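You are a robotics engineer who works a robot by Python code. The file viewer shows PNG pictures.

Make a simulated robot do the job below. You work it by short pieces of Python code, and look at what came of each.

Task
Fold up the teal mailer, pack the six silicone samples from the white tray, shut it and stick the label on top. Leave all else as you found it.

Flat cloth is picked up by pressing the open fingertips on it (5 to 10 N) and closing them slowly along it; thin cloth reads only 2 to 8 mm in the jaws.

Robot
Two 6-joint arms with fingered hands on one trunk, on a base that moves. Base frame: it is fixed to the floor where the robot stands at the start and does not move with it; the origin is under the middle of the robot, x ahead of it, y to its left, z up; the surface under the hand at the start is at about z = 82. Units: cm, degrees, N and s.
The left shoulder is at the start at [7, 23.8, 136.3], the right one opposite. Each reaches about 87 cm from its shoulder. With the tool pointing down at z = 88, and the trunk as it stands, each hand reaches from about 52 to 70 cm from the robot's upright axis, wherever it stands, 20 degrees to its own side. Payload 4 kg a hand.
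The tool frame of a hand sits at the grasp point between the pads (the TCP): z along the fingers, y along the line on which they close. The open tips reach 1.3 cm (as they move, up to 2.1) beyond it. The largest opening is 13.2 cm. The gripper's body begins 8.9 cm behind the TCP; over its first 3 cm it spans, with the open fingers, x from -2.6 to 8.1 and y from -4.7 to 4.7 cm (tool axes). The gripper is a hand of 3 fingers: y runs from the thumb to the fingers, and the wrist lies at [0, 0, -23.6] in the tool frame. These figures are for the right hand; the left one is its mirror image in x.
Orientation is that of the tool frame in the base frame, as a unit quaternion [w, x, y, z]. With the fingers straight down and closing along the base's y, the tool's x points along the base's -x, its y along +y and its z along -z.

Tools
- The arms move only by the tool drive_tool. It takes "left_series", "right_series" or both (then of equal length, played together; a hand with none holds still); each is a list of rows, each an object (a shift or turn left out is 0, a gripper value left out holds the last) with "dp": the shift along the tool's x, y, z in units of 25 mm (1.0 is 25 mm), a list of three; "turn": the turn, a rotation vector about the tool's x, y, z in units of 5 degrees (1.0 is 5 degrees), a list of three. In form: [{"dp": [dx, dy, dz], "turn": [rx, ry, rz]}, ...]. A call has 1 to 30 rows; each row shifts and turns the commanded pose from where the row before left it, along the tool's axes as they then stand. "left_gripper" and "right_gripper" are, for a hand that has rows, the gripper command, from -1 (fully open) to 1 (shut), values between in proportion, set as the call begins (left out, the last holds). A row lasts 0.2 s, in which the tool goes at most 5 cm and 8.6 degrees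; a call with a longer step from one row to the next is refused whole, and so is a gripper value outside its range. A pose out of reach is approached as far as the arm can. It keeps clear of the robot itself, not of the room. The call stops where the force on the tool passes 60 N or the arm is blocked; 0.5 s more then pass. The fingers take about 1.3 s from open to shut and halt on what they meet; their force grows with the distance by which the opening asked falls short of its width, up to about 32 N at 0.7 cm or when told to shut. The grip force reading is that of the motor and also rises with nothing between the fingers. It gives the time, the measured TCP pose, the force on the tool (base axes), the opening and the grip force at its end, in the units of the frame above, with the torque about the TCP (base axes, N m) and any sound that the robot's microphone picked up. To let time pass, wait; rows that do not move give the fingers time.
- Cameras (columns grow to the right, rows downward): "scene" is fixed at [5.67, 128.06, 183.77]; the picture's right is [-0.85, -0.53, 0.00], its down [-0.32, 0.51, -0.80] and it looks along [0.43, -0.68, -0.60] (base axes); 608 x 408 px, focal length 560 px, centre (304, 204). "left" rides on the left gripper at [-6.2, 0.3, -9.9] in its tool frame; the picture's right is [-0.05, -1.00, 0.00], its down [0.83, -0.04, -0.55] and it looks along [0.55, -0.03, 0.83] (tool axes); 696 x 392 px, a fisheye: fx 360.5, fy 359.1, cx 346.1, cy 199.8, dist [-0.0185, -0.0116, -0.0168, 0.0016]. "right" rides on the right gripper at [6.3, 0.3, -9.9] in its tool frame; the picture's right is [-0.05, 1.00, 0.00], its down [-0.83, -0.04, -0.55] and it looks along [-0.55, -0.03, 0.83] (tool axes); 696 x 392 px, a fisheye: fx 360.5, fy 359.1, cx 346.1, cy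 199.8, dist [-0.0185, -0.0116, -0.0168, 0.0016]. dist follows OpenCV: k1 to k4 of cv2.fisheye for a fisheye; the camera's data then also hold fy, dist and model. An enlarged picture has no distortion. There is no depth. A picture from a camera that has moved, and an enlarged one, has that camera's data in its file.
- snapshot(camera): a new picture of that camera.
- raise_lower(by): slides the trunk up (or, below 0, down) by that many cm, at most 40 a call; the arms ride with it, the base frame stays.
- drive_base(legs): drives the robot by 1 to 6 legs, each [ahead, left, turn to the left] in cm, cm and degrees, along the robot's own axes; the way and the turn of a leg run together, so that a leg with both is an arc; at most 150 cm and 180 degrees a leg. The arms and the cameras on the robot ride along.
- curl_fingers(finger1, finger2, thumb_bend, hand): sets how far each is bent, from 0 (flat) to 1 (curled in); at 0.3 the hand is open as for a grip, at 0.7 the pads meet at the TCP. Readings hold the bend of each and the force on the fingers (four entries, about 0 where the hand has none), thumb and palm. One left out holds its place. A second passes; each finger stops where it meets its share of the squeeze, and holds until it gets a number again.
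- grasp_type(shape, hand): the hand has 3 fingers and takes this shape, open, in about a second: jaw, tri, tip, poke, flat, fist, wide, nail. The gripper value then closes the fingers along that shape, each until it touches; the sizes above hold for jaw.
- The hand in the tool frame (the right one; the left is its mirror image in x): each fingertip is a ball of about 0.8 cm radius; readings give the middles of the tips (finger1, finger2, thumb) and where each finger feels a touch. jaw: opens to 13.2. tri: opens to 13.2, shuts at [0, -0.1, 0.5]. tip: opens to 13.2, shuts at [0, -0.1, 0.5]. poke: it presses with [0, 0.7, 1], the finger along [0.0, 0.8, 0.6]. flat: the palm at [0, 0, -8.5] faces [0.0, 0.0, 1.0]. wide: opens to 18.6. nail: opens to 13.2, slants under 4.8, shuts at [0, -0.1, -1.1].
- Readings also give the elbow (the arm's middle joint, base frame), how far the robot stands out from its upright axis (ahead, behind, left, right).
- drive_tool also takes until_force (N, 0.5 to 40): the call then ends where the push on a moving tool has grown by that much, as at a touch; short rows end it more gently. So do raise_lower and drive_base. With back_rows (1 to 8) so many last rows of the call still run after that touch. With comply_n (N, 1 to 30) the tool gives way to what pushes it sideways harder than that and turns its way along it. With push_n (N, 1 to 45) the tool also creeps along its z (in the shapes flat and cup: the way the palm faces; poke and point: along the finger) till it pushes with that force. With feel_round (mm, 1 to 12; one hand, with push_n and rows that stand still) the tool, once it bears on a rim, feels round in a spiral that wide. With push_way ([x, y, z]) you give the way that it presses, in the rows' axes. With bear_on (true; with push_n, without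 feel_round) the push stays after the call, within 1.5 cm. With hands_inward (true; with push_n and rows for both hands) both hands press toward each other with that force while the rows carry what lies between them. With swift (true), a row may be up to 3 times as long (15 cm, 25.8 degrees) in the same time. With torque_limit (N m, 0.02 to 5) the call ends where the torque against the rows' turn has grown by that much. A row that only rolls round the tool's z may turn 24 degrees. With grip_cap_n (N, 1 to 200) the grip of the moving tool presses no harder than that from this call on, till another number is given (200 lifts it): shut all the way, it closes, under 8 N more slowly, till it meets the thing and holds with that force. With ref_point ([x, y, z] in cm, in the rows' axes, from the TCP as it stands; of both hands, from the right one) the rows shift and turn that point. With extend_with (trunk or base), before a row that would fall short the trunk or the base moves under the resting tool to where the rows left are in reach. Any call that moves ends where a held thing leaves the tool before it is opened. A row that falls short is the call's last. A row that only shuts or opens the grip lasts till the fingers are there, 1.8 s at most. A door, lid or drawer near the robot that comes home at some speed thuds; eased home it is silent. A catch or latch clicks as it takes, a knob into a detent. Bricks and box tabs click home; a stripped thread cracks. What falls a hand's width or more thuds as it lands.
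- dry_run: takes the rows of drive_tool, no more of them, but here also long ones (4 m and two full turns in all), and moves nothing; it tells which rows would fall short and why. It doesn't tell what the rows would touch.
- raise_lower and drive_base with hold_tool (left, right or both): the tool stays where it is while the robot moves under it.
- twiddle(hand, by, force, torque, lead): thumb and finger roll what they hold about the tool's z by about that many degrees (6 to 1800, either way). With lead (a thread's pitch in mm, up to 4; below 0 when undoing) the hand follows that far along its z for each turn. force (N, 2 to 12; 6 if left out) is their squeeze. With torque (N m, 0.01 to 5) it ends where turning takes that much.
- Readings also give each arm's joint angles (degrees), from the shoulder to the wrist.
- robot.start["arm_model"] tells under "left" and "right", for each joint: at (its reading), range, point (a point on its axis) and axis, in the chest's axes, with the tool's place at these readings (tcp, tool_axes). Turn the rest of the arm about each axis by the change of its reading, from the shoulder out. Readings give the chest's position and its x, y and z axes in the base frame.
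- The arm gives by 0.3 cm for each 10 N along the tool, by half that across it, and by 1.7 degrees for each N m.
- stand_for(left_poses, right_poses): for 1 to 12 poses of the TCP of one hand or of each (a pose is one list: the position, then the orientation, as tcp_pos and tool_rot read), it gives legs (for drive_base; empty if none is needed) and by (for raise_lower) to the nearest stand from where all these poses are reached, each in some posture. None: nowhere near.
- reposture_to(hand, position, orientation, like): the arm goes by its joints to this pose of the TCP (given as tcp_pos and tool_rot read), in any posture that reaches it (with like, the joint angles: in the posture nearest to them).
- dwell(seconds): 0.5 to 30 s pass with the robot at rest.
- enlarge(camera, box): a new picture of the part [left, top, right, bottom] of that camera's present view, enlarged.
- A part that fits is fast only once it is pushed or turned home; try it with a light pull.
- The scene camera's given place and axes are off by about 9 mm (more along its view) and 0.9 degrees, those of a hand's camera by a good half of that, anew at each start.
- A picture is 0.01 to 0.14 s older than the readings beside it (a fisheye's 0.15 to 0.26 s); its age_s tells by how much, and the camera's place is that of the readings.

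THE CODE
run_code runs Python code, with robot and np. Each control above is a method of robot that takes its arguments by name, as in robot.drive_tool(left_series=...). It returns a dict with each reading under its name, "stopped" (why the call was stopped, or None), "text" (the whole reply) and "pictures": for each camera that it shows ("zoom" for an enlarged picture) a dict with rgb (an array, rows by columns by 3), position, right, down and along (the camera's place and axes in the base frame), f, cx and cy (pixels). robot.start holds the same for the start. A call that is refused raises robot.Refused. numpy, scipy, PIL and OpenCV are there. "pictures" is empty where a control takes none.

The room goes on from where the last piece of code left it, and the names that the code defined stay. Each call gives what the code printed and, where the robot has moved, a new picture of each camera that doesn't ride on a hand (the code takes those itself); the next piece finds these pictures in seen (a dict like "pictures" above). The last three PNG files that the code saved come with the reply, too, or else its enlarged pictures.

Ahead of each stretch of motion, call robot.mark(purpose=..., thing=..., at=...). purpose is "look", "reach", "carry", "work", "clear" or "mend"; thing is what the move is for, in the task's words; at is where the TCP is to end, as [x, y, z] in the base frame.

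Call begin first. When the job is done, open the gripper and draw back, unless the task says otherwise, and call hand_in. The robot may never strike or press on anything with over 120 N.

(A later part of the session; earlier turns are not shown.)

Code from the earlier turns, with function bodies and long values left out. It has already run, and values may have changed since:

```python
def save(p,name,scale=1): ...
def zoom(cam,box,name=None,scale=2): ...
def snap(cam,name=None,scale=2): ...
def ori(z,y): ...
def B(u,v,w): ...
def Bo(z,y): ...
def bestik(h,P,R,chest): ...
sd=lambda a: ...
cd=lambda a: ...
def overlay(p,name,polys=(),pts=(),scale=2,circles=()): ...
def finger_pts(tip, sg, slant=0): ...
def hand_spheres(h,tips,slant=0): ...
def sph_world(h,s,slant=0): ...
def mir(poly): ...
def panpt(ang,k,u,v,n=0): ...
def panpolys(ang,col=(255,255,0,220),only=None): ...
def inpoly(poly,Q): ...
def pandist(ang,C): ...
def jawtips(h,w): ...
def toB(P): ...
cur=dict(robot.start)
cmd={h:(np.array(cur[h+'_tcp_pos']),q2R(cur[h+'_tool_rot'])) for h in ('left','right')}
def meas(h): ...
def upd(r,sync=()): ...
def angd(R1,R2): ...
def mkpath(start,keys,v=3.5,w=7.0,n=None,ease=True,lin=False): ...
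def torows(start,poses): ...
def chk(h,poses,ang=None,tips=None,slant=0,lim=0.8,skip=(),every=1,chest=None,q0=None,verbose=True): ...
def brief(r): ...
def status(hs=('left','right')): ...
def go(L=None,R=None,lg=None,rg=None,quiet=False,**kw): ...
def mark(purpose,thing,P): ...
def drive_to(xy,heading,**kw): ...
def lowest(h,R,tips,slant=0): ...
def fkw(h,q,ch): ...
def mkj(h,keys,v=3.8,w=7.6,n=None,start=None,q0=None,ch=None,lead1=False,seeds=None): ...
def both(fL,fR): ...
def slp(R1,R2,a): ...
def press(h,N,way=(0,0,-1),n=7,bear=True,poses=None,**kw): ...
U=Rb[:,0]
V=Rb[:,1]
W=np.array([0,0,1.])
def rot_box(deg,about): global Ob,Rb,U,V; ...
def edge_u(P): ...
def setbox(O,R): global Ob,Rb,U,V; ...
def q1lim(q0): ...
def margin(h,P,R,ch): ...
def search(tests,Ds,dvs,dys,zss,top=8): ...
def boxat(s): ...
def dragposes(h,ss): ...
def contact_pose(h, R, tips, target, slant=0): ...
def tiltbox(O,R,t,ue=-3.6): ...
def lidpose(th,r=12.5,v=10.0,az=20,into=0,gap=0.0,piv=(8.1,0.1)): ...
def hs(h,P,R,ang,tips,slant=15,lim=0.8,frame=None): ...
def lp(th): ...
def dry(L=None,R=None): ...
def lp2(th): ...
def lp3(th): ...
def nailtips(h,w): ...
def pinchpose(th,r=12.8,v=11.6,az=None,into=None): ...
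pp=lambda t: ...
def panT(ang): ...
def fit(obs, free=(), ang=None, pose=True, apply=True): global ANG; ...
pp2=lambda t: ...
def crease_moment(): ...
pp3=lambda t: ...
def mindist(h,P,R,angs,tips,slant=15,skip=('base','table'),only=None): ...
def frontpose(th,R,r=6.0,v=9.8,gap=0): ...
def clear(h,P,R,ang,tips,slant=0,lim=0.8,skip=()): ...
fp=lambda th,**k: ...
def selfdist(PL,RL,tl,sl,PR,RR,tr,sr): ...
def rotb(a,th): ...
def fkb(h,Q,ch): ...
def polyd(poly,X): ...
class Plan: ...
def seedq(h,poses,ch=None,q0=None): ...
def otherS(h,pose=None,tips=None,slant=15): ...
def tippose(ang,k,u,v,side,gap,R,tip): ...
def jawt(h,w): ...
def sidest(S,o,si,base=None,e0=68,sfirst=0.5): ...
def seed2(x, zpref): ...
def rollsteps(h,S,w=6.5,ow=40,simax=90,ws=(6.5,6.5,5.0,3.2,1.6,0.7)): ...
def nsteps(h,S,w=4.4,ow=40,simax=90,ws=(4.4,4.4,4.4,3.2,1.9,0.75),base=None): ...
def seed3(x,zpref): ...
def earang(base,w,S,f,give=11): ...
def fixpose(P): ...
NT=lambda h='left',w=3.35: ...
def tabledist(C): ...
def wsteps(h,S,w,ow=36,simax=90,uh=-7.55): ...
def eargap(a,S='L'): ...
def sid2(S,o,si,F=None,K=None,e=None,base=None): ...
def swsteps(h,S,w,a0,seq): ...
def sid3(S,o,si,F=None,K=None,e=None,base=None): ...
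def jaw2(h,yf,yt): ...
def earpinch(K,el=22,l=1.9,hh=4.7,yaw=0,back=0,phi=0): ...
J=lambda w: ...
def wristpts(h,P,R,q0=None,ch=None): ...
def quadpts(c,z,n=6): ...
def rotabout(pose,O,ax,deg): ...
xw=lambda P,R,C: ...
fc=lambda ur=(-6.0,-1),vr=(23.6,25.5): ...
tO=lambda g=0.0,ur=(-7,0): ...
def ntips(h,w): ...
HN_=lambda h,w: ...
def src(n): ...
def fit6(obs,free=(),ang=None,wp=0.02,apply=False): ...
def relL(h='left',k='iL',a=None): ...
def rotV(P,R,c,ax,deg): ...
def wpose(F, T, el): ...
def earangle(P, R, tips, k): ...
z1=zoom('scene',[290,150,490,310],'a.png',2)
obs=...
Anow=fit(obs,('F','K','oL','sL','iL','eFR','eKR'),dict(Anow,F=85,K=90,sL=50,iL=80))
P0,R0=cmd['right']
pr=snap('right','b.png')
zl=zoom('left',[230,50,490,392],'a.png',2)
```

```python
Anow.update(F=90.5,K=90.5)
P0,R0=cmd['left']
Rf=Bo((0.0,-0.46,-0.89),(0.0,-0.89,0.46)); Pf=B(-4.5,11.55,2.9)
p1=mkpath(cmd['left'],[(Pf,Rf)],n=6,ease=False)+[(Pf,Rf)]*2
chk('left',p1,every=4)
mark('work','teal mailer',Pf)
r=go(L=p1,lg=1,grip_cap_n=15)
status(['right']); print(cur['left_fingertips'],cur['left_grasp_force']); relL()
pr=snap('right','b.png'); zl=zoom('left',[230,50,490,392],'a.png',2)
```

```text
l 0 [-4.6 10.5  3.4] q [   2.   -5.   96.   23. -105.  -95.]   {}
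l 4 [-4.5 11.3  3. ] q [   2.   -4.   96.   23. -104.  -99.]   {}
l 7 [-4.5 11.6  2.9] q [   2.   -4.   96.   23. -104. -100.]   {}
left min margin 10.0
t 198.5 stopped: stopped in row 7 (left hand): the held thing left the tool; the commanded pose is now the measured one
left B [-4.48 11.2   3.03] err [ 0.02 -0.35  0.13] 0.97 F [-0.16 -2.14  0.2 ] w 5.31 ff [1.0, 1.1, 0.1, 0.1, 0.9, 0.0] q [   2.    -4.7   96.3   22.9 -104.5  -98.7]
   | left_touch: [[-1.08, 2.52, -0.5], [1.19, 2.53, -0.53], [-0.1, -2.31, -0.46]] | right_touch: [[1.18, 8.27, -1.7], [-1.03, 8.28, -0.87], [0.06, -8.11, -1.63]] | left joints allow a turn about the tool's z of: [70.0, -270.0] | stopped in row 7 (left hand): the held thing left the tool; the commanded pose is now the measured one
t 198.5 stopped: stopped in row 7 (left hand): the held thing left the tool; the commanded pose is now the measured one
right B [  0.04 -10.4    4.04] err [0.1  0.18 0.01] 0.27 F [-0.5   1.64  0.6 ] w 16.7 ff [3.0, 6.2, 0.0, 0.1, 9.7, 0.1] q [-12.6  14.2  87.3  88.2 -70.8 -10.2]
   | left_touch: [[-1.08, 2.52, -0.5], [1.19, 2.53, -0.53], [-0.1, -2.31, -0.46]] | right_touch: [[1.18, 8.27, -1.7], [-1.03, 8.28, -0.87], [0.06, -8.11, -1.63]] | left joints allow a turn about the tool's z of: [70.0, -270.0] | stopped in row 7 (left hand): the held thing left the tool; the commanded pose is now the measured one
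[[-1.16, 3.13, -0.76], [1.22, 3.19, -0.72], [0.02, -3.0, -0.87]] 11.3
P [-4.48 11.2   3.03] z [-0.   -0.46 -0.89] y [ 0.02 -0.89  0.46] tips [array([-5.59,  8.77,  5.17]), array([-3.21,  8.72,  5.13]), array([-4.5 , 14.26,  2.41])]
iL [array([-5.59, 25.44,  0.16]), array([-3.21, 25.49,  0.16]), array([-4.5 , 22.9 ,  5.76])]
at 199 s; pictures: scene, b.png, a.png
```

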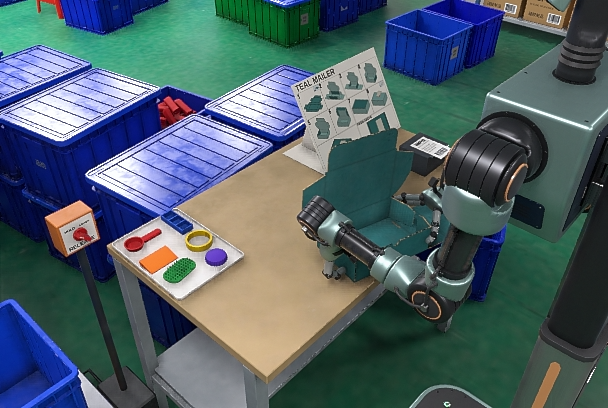

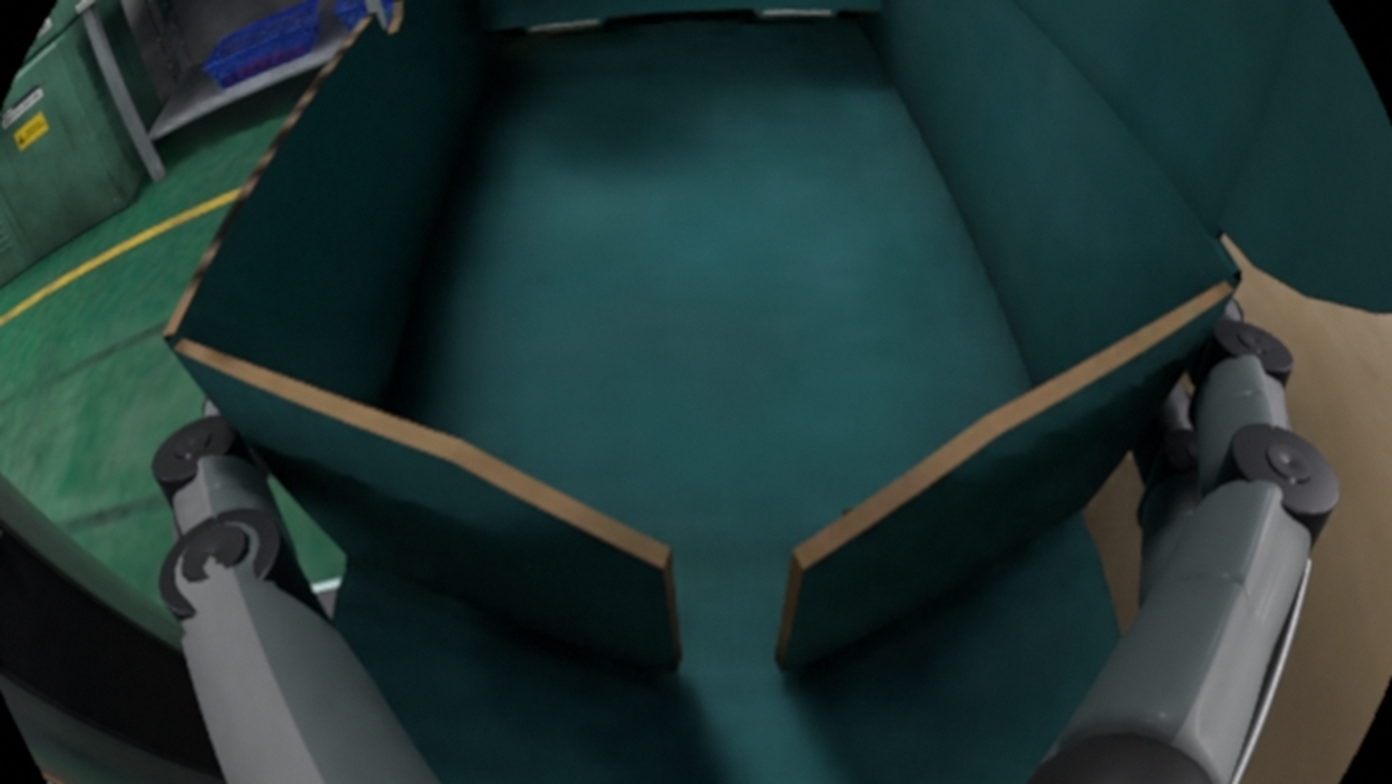

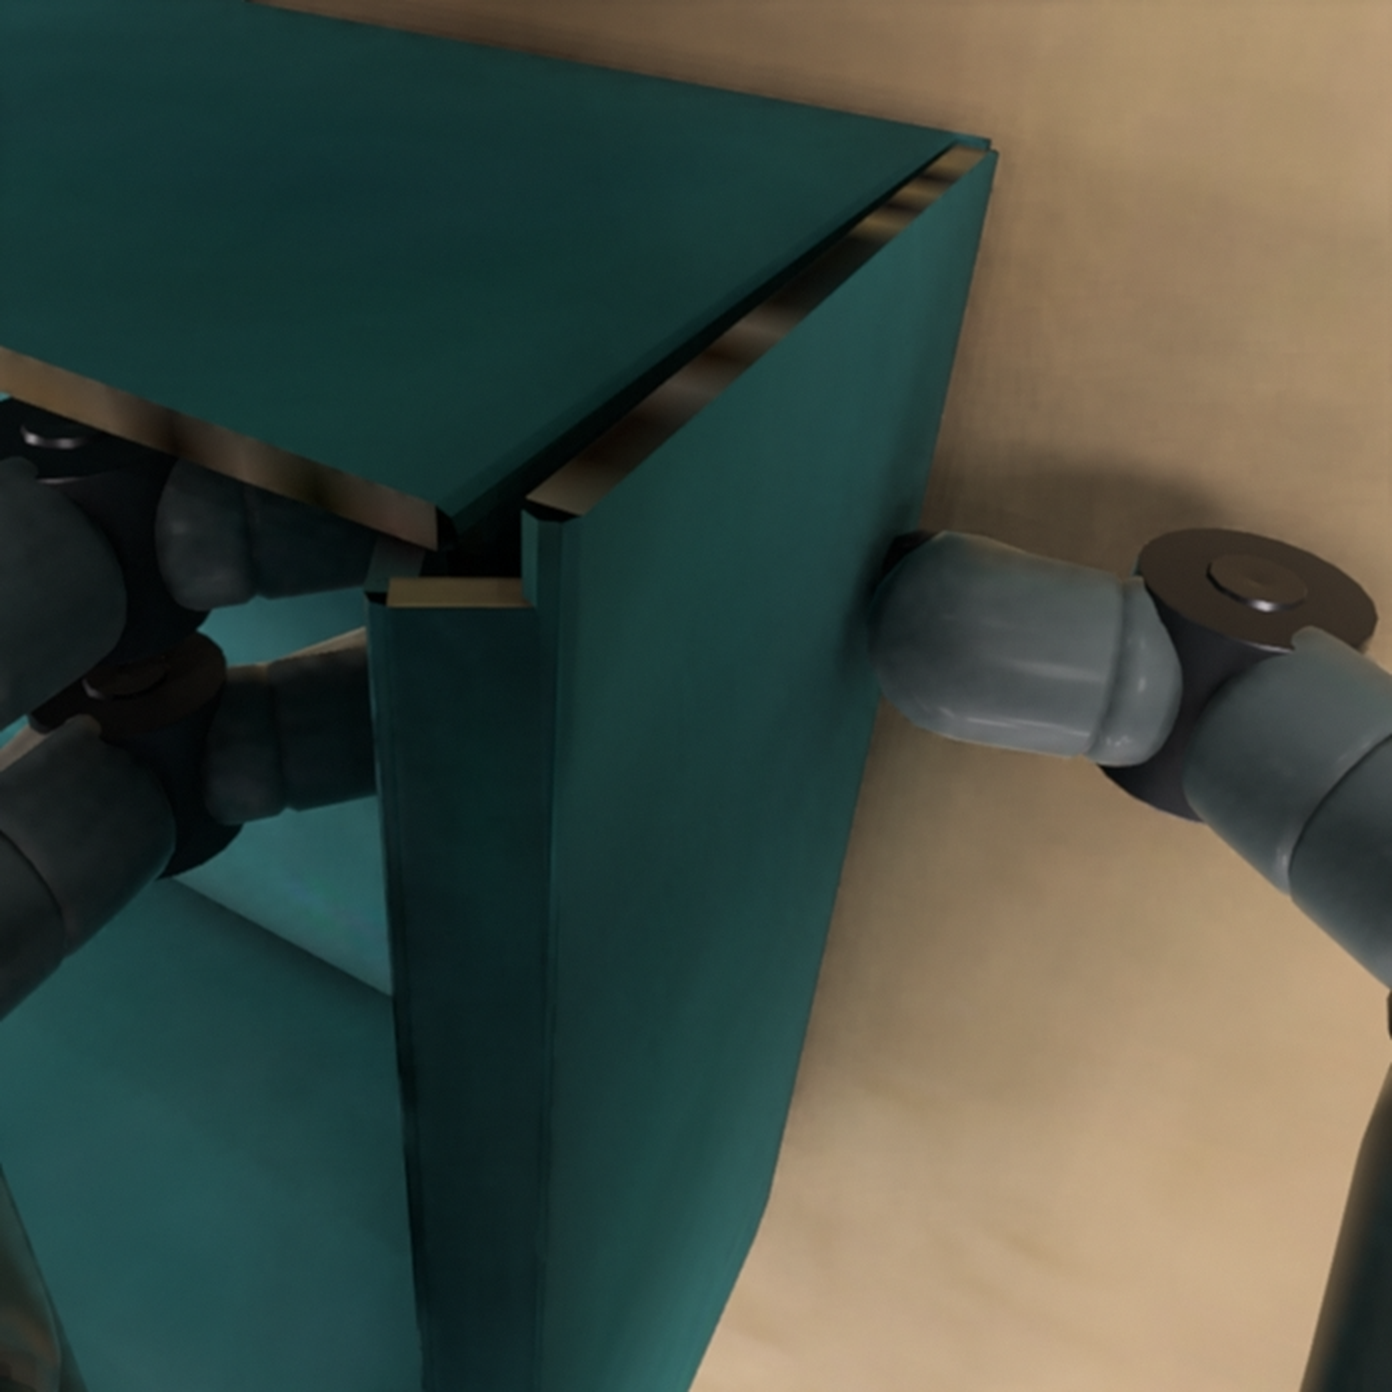

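```python
print(cur['left_bend'])
mark('work','teal mailer',cmd['left'][0])
r=upd(robot.curl_fingers(finger1=0.8,finger2=0.8,hand='left'))
status(); print(cur['left_fingertips'],cur['left_bend'],cur['left_grasp_force']); relL()
pr=zoom('right',[220,0,470,100],'b.png',1); zl=zoom('left',[230,50,490,392],'a.png',2); save(pr,'b.png',2)
```

```text
[0.59, 0.58, 0.45]
t 200.3 stopped: None
left B [-4.51 11.19  3.04] err [-0.03 -0.01  0.01] 0.11 F [-0.9  4.3  0. ] w 2.9 ff [1.0, 1.0, 0.0, 0.0, 5.8, 0.0] q [   2.    -4.4   96.3   23.  -104.5  -98.7]
right B [  0.05 -10.5    4.13] err [0.11 0.07 0.1 ] 0.2 F [ 0.15 -4.08  0.5 ] w 16.94 ff [2.2, 7.3, 0.0, 0.0, 8.4, 0.0] q [-12.7  14.5  87.3  88.5 -70.9 -10.1]
   | left_mean force: [0.58, 3.93, 0.11] | left_touch: [[-1.06, 1.22, -1.06], [1.19, 1.14, -0.8], [-0.26, -1.74, -0.42]] | right_mean force: [-0.57, -3.64, 0.89] | right_touch: [[1.23, 8.27, -1.78], [-1.13, 8.24, -0.93], [0.02, -8.06, -1.73]]
[[-1.18, 1.81, -0.89], [1.2, 1.91, -0.74], [0.03, -2.22, -1.32]] [0.68, 0.67, 0.5] 4.1
P [-4.51 11.19  3.04] z [-0.01 -0.46 -0.89] y [ 0.02 -0.89  0.46] tips [array([-5.65,  9.98,  4.68]), array([-3.27,  9.85,  4.56]), array([-4.5 , 13.77,  3.18])]
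iL [array([-5.65, 24.8 ,  1.3 ]), array([-3.27, 24.98,  1.31]), array([-4.5 , 22.8 ,  4.85])]
at 200 s; pictures: scene, a.png, b.png
```

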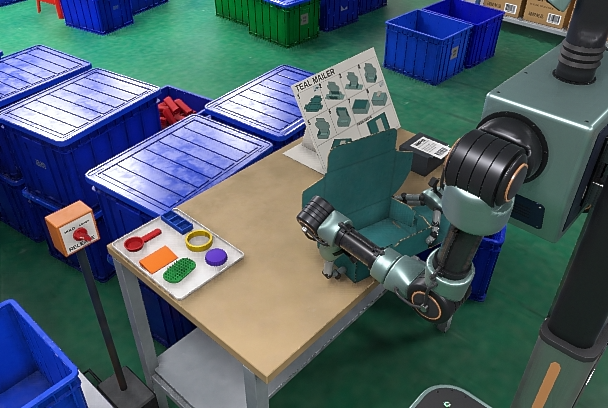

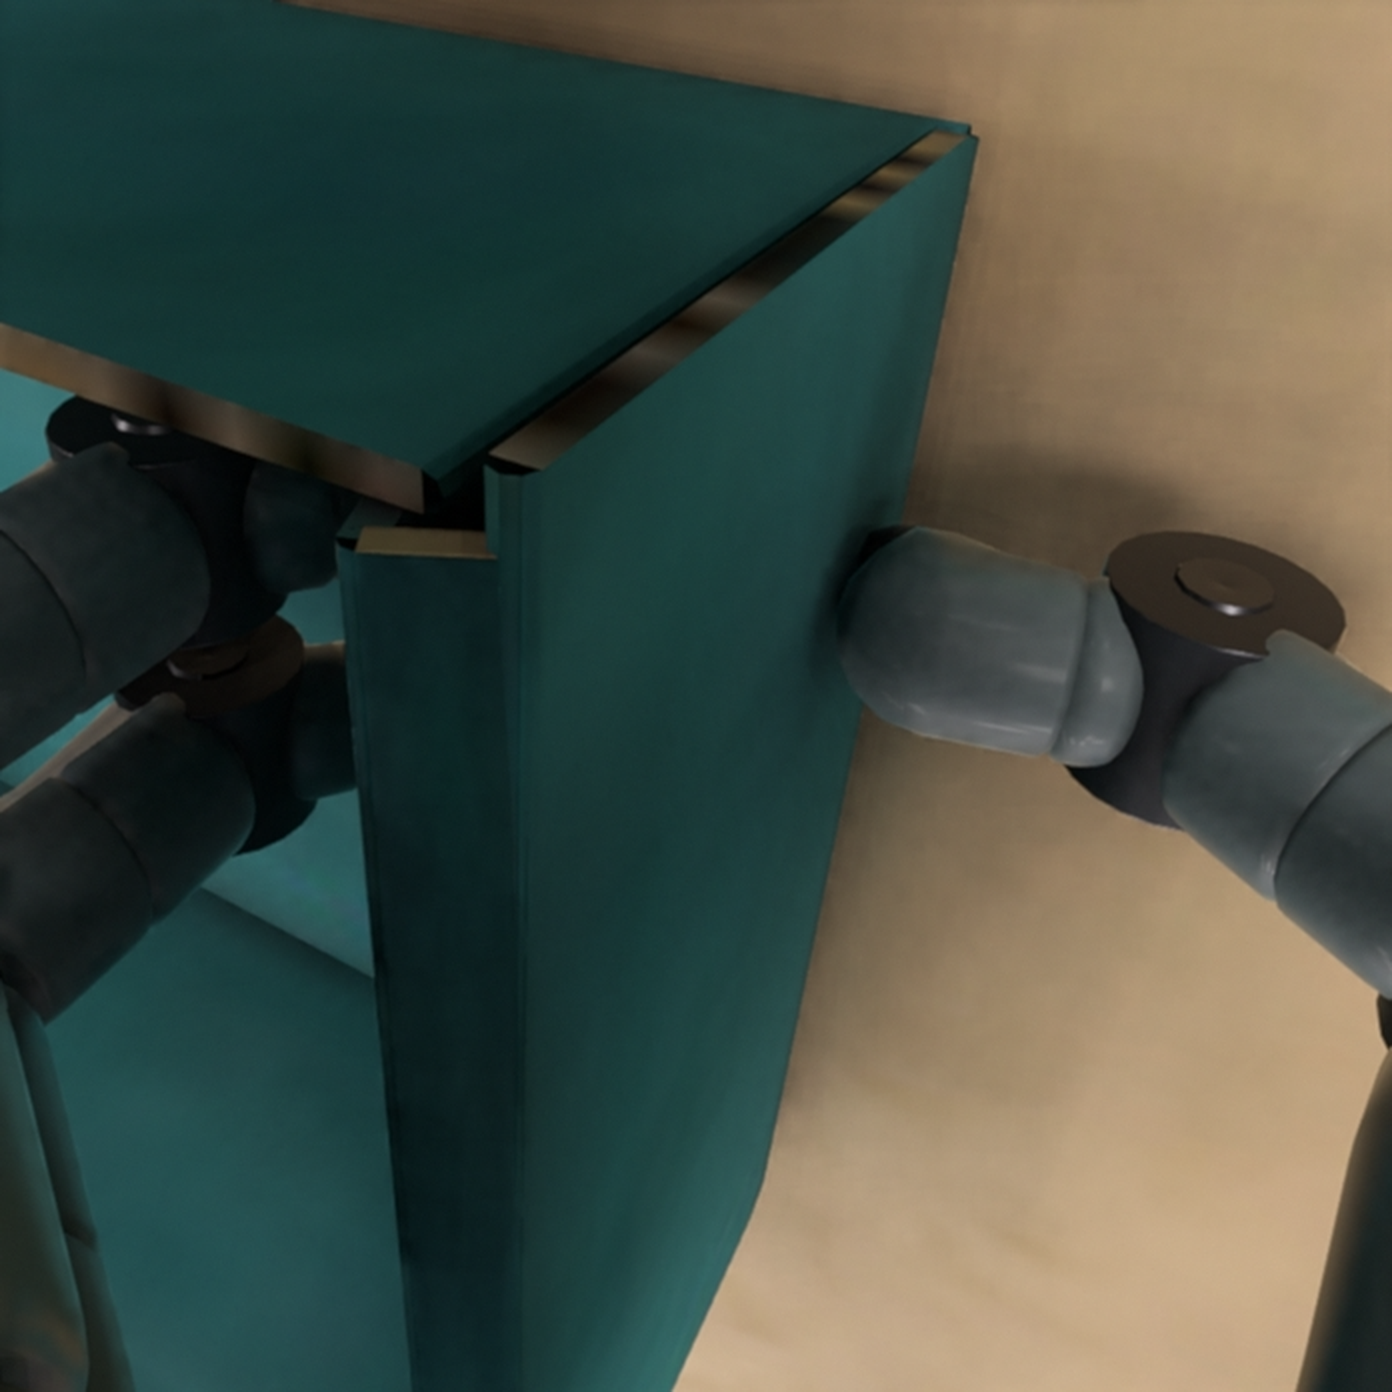

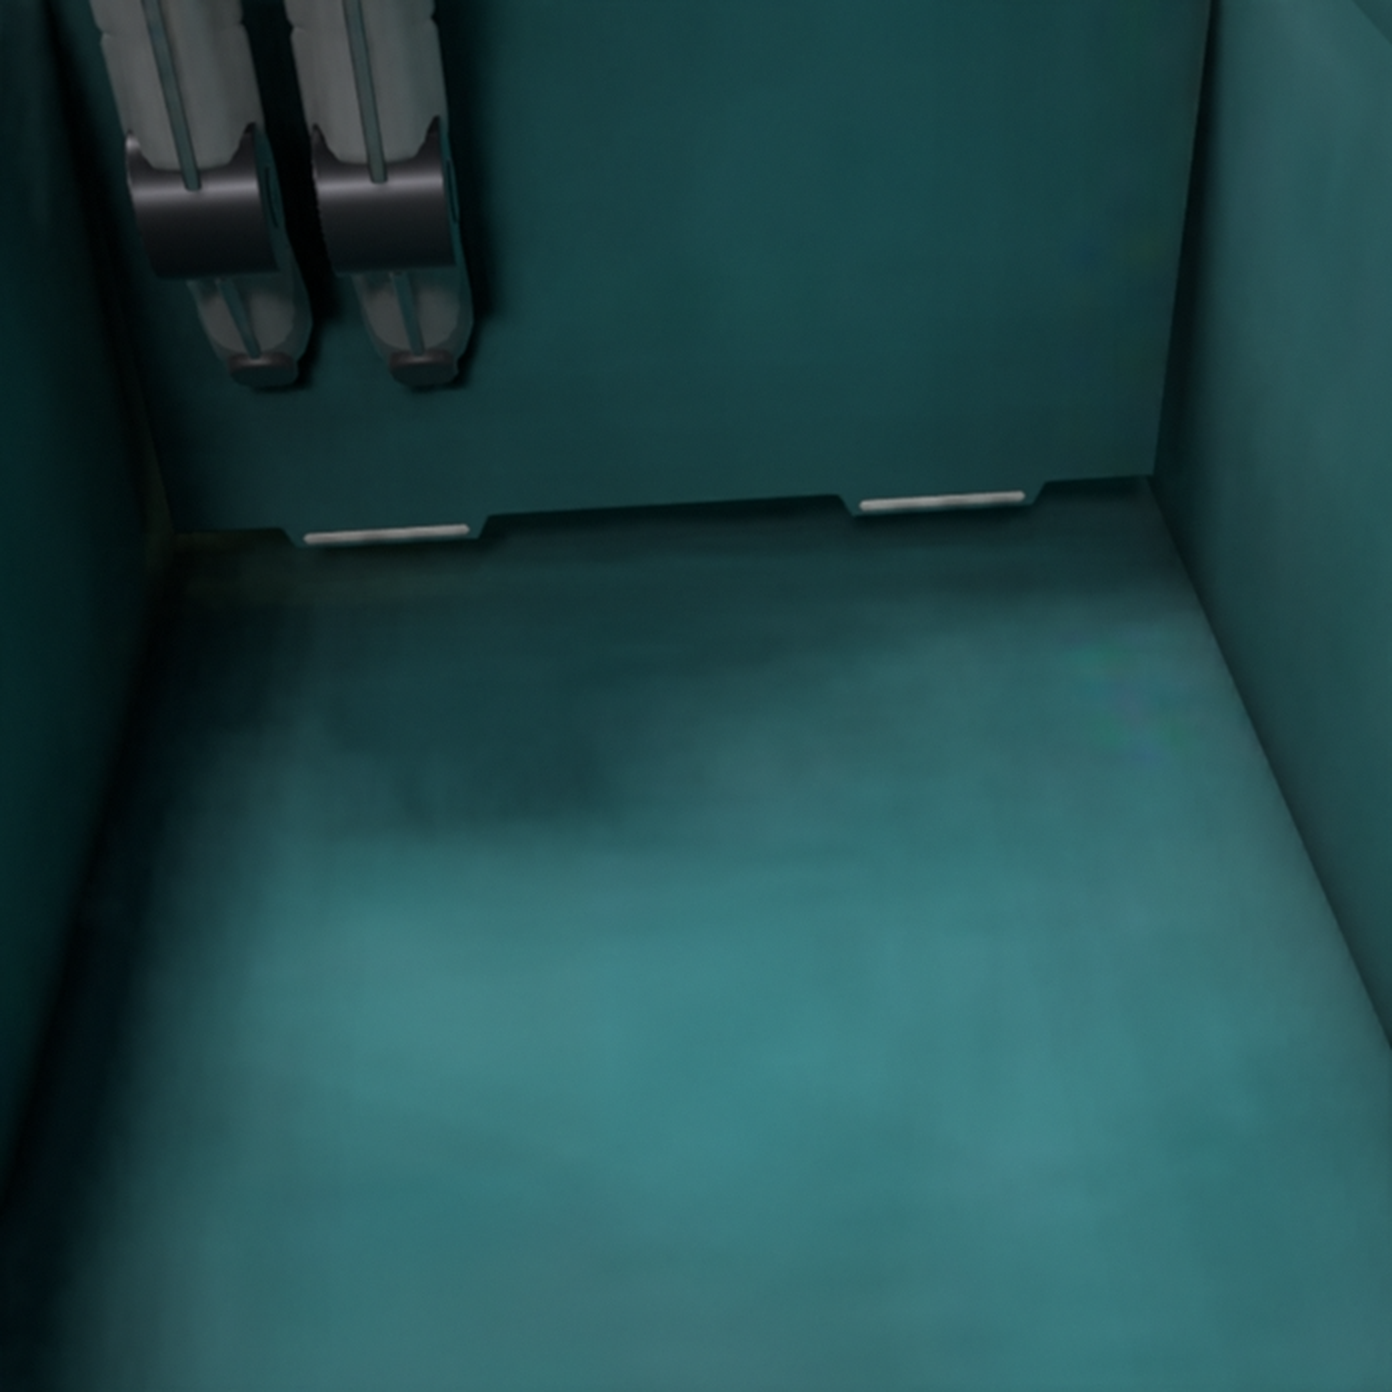

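```python
P0,R0=cmd['left']
Pf=P0+0.6*V-0.55*W
p1=mkpath(cmd['left'],[(Pf,R0)],n=6,ease=False)+[(Pf,R0)]*3
mark('work','teal mailer',Pf)
r=go(L=p1,lg=1,grip_cap_n=24)
status(['right']); print(cur['left_fingertips'],cur['left_grasp_force']); relL()
pr=zoom('right',[240,0,450,80]); zl=zoom('left',[230,50,490,392],'a.png',1); save(pr,'b.png',2)
```

```text
t 202.3 stopped: None
left B [-4.56 11.83  2.43] err [-0.08  0.03 -0.05] 0.36 F [-1.46  2.09 -1.  ] w 0.6 ff [7.9, 8.8, 0.0, 0.1, 18.9, 0.1] q [   2.1   -3.6   95.3   23.4 -103.5  -99.1]
   | left_mean force: [-0.2, 2.77, 0.1] | left_touch: [[-1.04, 0.47, -1.28], [1.15, 0.59, -1.24], [-0.12, -1.0, -0.37]] | right_mean force: [0.25, -2.82, 1.02] | right_touch: [[1.27, 8.23, -1.84], [-1.17, 8.2, -0.9], [-0.01, -8.22, -1.67]] | left joints allow a turn about the tool's z of: [70.0, -270.0]
t 202.3 stopped: None
right B [  0.07 -10.47   4.13] err [0.13 0.1  0.1 ] 0.23 F [ 1.56 -1.83  1.6 ] w 16.98 ff [1.4, 8.4, 0.1, 0.0, 8.6, 0.0] q [-12.7  14.5  87.3  88.4 -70.8 -10. ]
   | left_mean force: [-0.2, 2.77, 0.1] | left_touch: [[-1.04, 0.47, -1.28], [1.15, 0.59, -1.24], [-0.12, -1.0, -0.37]] | right_mean force: [0.25, -2.82, 1.02] | right_touch: [[1.27, 8.23, -1.84], [-1.17, 8.2, -0.9], [-0.01, -8.22, -1.67]] | left joints allow a turn about the tool's z of: [70.0, -270.0]
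[[-1.21, 1.02, -0.97], [1.14, 1.04, -1.08], [0.02, -1.55, -1.28]] 24.2
P [-4.56 11.83  2.43] z [-0.01 -0.46 -0.89] y [ 0.02 -0.89  0.46] tips [array([-5.75, 11.36,  3.77]), array([-3.4 , 11.42,  3.85]), array([-4.56, 13.8 ,  2.86])]
iL [array([-5.75, 24.3 ,  2.87]), array([-3.4 , 24.21,  2.85]), array([-4.56, 22.98,  5.12])]
at 202 s; pictures: scene, a.png, b.png
```

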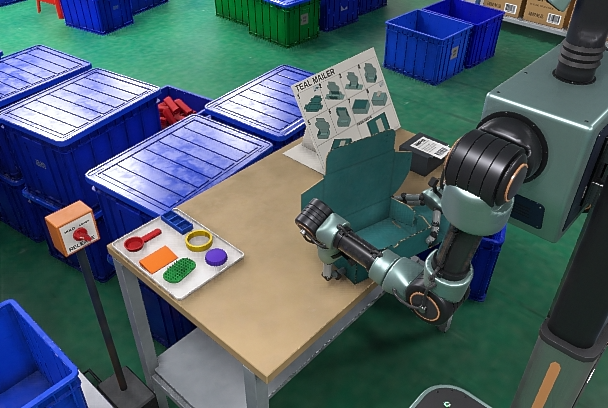

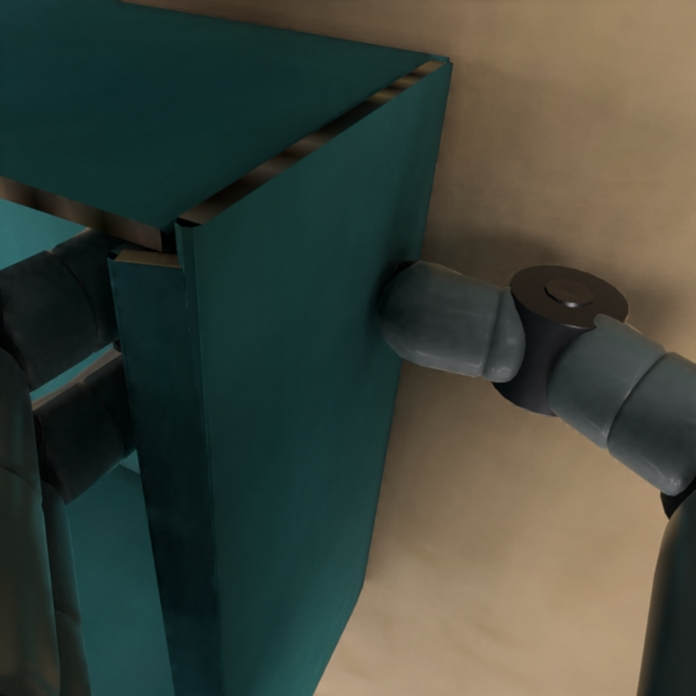

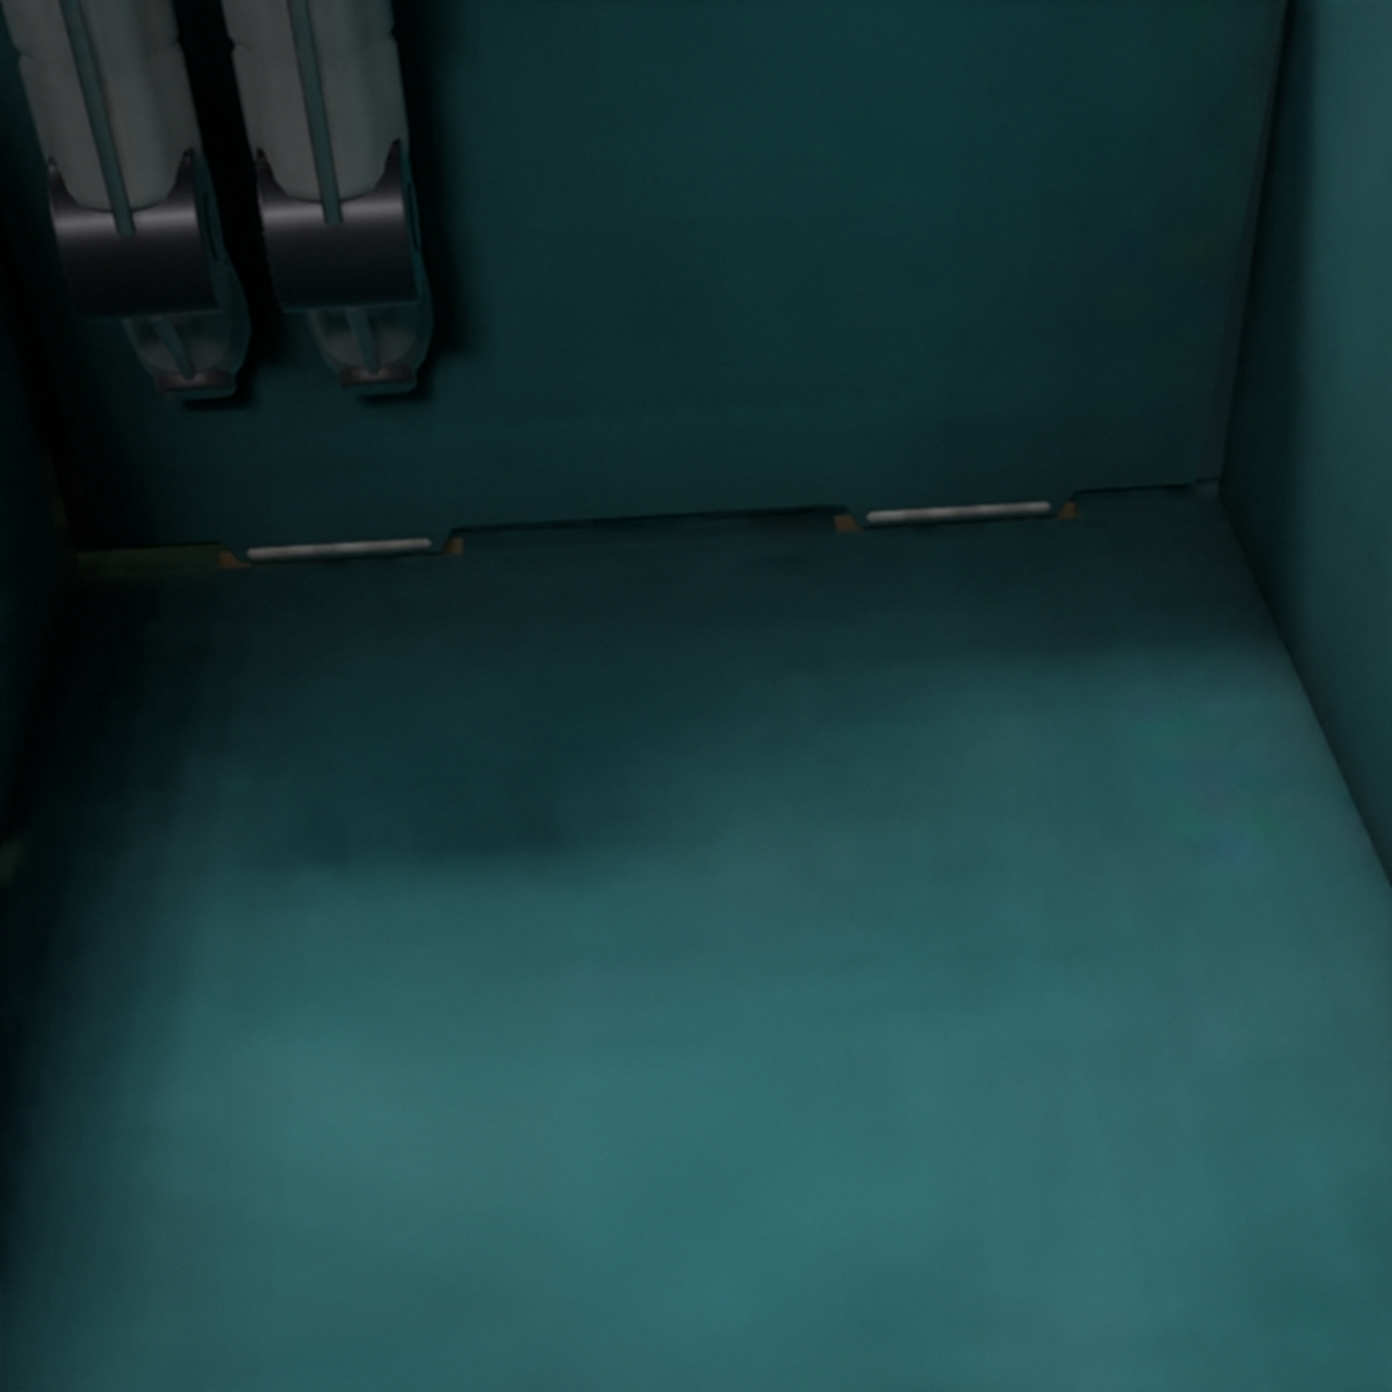

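```python
P0,R0=cmd['left']
Pf=P0-1.3*W
p1=mkpath(cmd['left'],[(Pf,R0)],n=6,ease=False)+[(Pf,R0)]*2
mark('work','teal mailer',Pf)
r=go(L=p1,grip_cap_n=32)
status(['right']); print(cur['left_fingertips'],cur['left_grasp_force']); relL()
pr=zoom('right',[240,0,450,80]); save(pr,'b.png',2)
```

```text
t 204.0 stopped: None
left B [-4.62 11.96  1.83] err [-0.14  0.16  0.65] 0.63 F [-5.11  4.2  15.9 ] w 0.49 ff [15.5, 16.0, 0.1, 0.1, 36.0, 0.0] q [   2.2   -3.4   94.1   23.5 -102.3  -99.7]
   | left_mean force: [-2.8, 7.02, 15.92] | left_touch: [[-1.05, 0.59, -1.35], [1.15, 0.63, -1.18], [-0.12, -0.79, -0.51]] | right_mean force: [0.58, -2.84, 0.42] | right_touch: [[1.24, 8.29, -1.82], [-1.06, 8.3, -0.83], [0.09, -8.19, -1.66]] | left joints allow a turn about the tool's z of: [70.0, -270.0]
t 204.0 stopped: None
right B [ -0.04 -10.5    4.12] err [0.01 0.07 0.09] 0.9 F [ 1.18 -2.21  0.2 ] w 16.93 ff [1.6, 8.6, 0.1, 0.1, 7.8, 0.1] q [-12.6  14.4  87.2  88.3 -70.7 -10.7]
   | left_mean force: [-2.8, 7.02, 15.92] | left_touch: [[-1.05, 0.59, -1.35], [1.15, 0.63, -1.18], [-0.12, -0.79, -0.51]] | right_mean force: [0.58, -2.84, 0.42] | right_touch: [[1.24, 8.29, -1.82], [-1.06, 8.3, -0.83], [0.09, -8.19, -1.66]] | left joints allow a turn about the tool's z of: [70.0, -270.0]
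[[-1.21, 1.02, -0.97], [1.14, 1.04, -1.08], [0.1, -1.4, -1.56]] 32.0
P [-4.62 11.96  1.83] z [-0.   -0.46 -0.89] y [ 0.01 -0.89  0.46] tips [array([-5.82, 11.48,  3.17]), array([-3.47, 11.53,  3.26]), array([-4.54, 13.91,  2.58])]
iL [array([-5.82, 24.59,  3.42]), array([-3.47, 24.49,  3.38]), array([-4.54, 23.06,  5.41])]
at 204 s; pictures: scene, b.png
```

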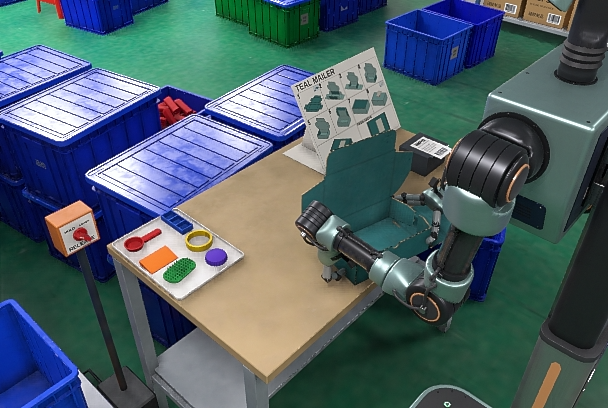

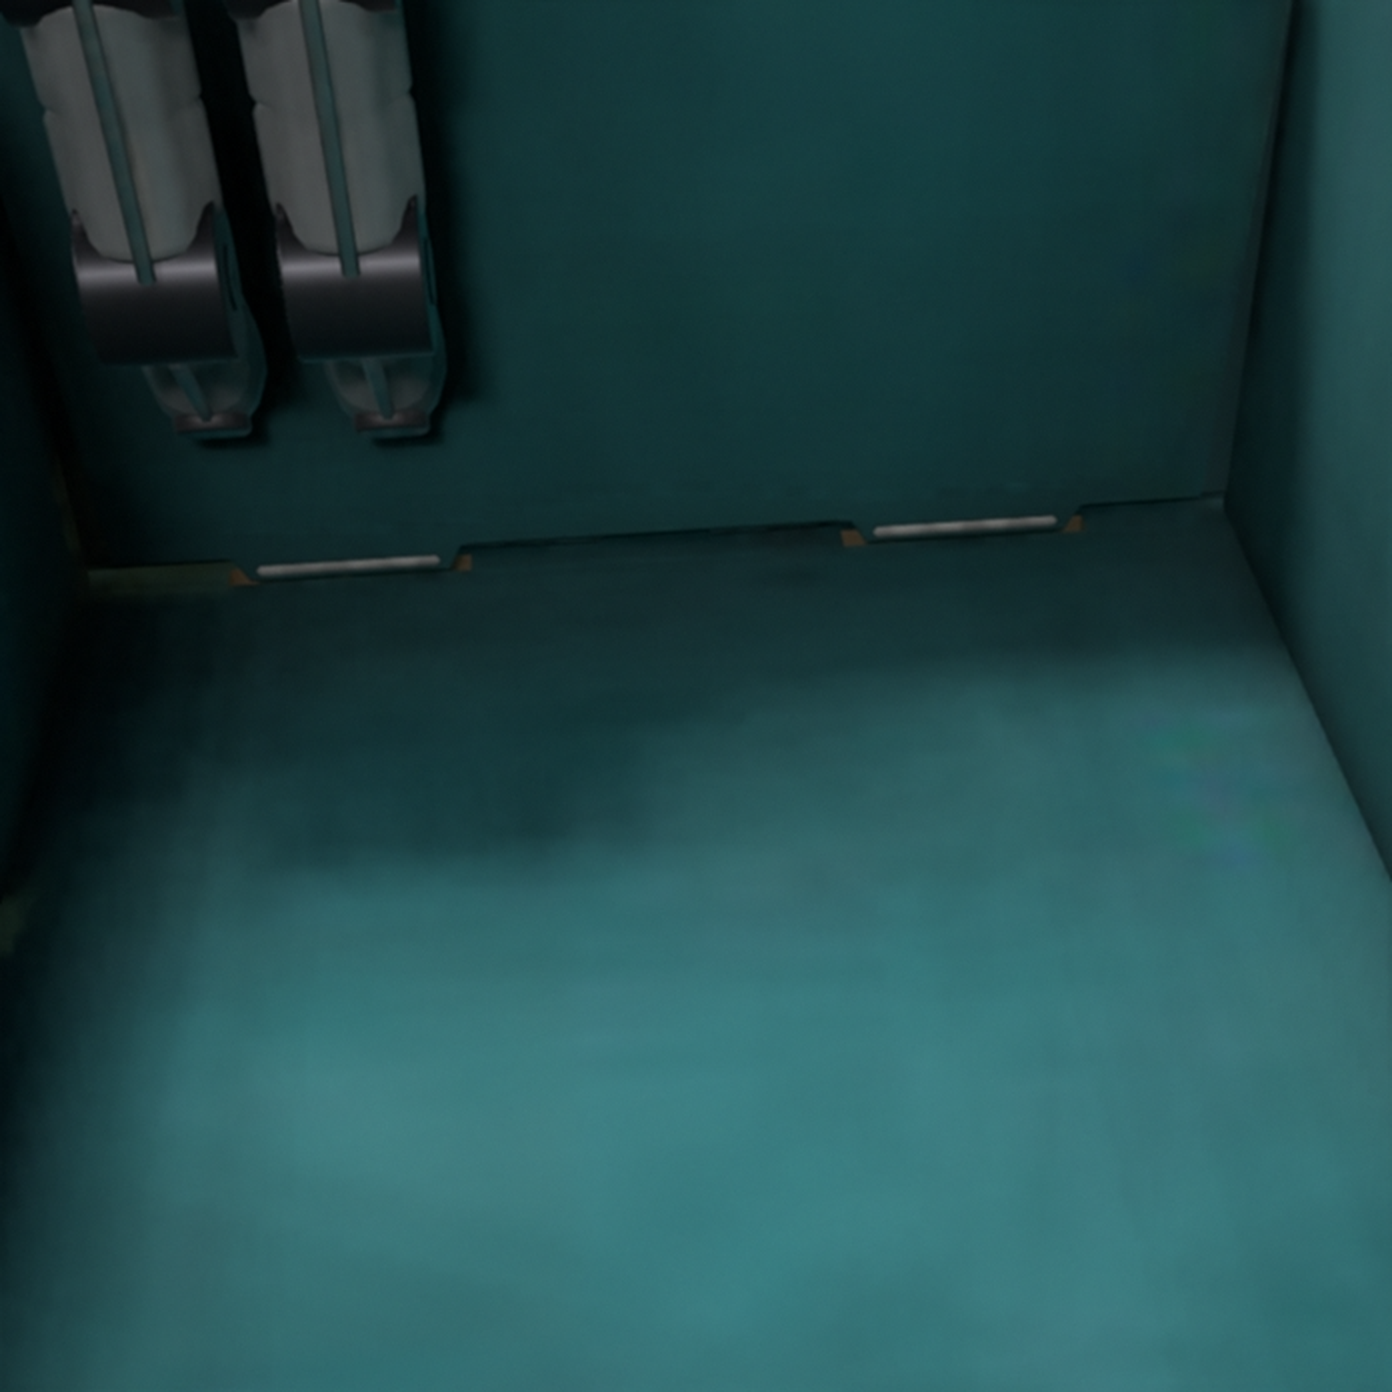

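```python
zt=zoom('right',[290,15,340,45],'a.png',1)
P0,R0=cmd['left']
r=go(L=[(P0+0.15*W,R0)]*6,lg=1,grip_cap_n=5)
status(['right']); print(cur['left_fingertips'],cur['left_grasp_force']); relL()
pr=zoom('right',[240,0,450,80]); save(pr,'b.png',1); zt=zoom('right',[290,15,340,45],'c.png',1)
```

```text
t 205.4 stopped: None
left B [-4.62 11.9   1.86] err [-0.14  0.1   0.53] 0.47 F [-4.14  4.74 12.4 ] w 0.8 ff [4.8, 5.5, 0.1, 0.0, 14.3, 0.0] q [   2.2   -3.3   94.1   23.7 -102.4  -99.6]
   | left_mean force: [-2.21, 5.32, 12.58] | left_touch: [[-1.06, 0.52, -1.29], [1.19, 0.55, -1.2], [-0.08, -0.84, -0.56]] | right_mean force: [0.06, -2.75, -0.06] | right_touch: [[1.1, 8.24, -1.74], [-1.09, 8.36, -0.93], [-0.02, -8.21, -1.7]] | left joints allow a turn about the tool's z of: [70.0, -270.0]
t 205.4 stopped: None
right B [ -0.04 -10.5    4.11] err [0.01 0.07 0.08] 0.67 F [ 1.47 -2.85  0.9 ] w 16.93 ff [1.4, 8.4, 0.0, 0.1, 8.1, 0.0] q [-12.7  14.4  87.3  88.4 -70.6 -10.7]
   | left_mean force: [-2.21, 5.32, 12.58] | left_touch: [[-1.06, 0.52, -1.29], [1.19, 0.55, -1.2], [-0.08, -0.84, -0.56]] | right_mean force: [0.06, -2.75, -0.06] | right_touch: [[1.1, 8.24, -1.74], [-1.09, 8.36, -0.93], [-0.02, -8.21, -1.7]] | left joints allow a turn about the tool's z of: [70.0, -270.0]
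[[-1.21, 1.08, -1.06], [1.14, 1.04, -1.08], [0.01, -1.52, -1.37]] 5.6
P [-4.62 11.9   1.86] z [-0.   -0.46 -0.89] y [ 0.01 -0.89  0.46] tips [array([-5.82, 11.42,  3.31]), array([-3.47, 11.48,  3.29]), array([-4.62, 13.88,  2.38])]
iL [array([-5.82, 24.55,  3.27]), array([-3.47, 24.51,  3.33]), array([-4.62, 23.21,  5.54])]
at 205 s; pictures: scene, a.png, b.png, c.png
```

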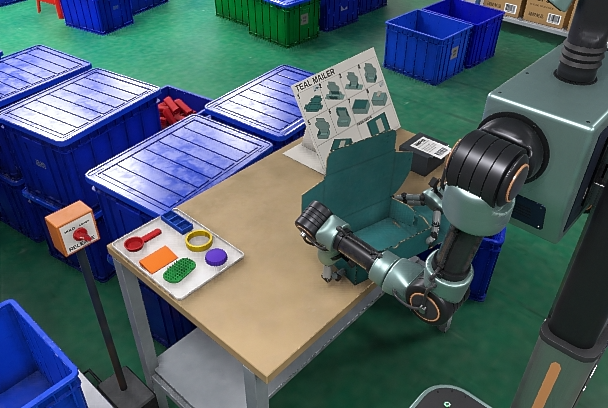

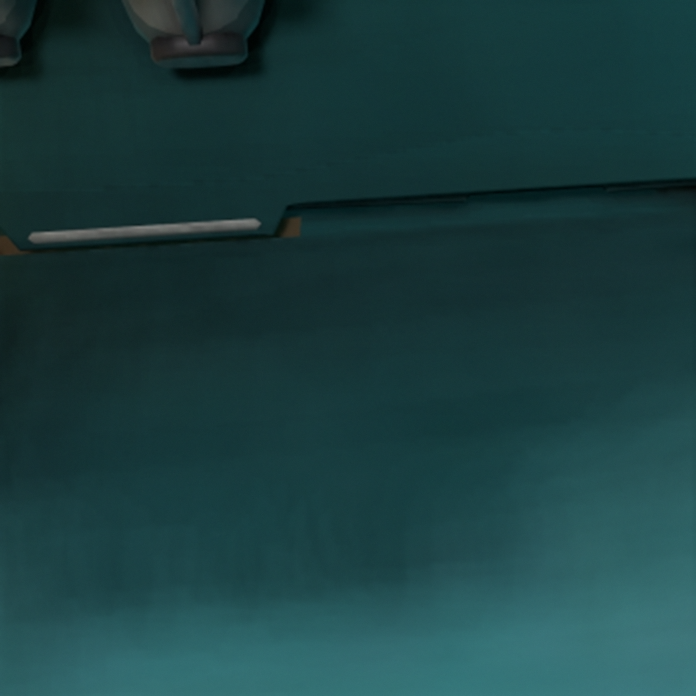

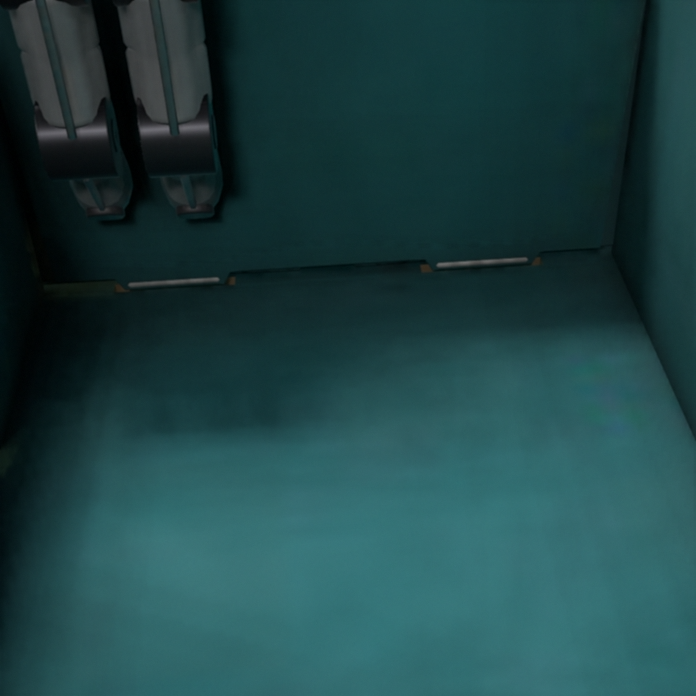

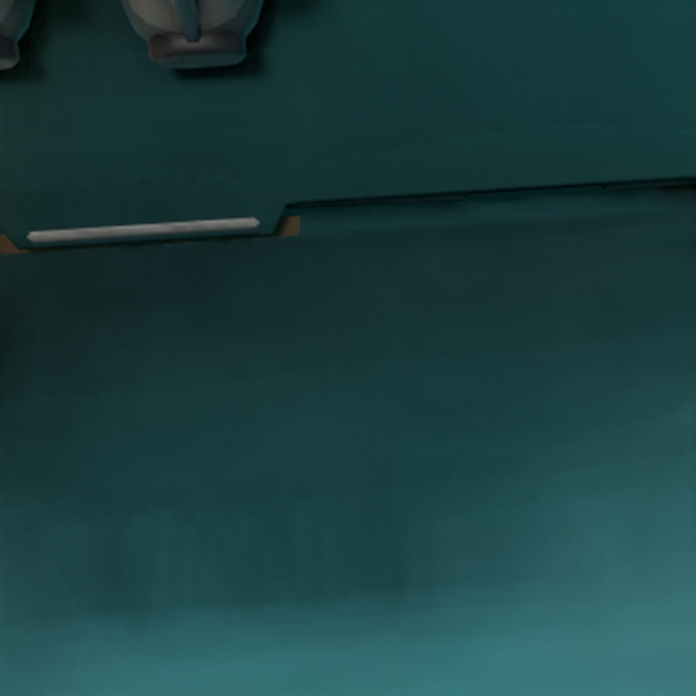

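```python
P0,R0=cmd['left']
r=go(L=[(P0+0.1*W-0.05*V,R0),(P0+0.25*W-0.1*V,R0)]+[(P0+0.35*W-0.15*V,R0)]*3,lg=1-1.7/6.6)
status(['right']); print(cur['left_fingertips'],cur['left_grasp_force']); relL()
pr=zoom('right',[240,0,450,80]); save(pr,'b.png',1); zt=zoom('right',[290,15,340,45],'c.png',1); zl=zoom('left',[230,50,490,392],'a.png',1)
```

```text
t 207.3 stopped: None
left B [-4.61 11.71  1.9 ] err [-0.14  0.06  0.22] 0.16 F [-0.17  0.14  0.4 ] w 1.6 ff [0.0, 0.0, 0.1, 0.0, 0.7, 0.1] q [   1.7   -3.5   94.6   23.9 -102.6  -99.4]
   | left_mean force: [0.06, 0.37, 0.09] | left_touch: [-, -, [-0.15, -1.26, -0.62]] | right_mean force: [-0.08, -0.91, -0.13] | right_touch: [[1.25, 8.23, -1.72], [-1.11, 8.24, -0.86], [-0.03, -8.21, -1.75]] | left joints allow a turn about the tool's z of: [70.0, -270.0]
t 207.3 stopped: None
right B [  0.01 -10.38   4.08] err [0.07 0.19 0.05] 0.16 F [ 0.67 -1.78  0.  ] w 16.96 ff [1.4, 8.7, 0.0, 0.0, 10.2, 0.0] q [-12.6  14.3  87.3  88.3 -70.9 -10.2]
   | left_mean force: [0.06, 0.37, 0.09] | left_touch: [-, -, [-0.15, -1.26, -0.62]] | right_mean force: [-0.08, -0.91, -0.13] | right_touch: [[1.25, 8.23, -1.72], [-1.11, 8.24, -0.86], [-0.03, -8.21, -1.75]] | left joints allow a turn about the tool's z of: [70.0, -270.0]
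[[-1.21, 1.45, -0.99], [1.21, 1.47, -0.94], [0.0, -1.85, -1.35]] 0.0
P [-4.61 11.71  1.9 ] z [-0.01 -0.47 -0.88] y [ 0.02 -0.88  0.47] tips [array([-5.8 , 10.87,  3.47]), array([-3.38, 10.86,  3.4 ]), array([-4.64, 13.98,  2.23])]
iL [array([-5.8 , 24.87,  2.81]), array([-3.38, 24.92,  2.85]), array([-4.64, 23.23,  5.72])]
at 207 s; pictures: scene, b.png, c.png, a.png
```

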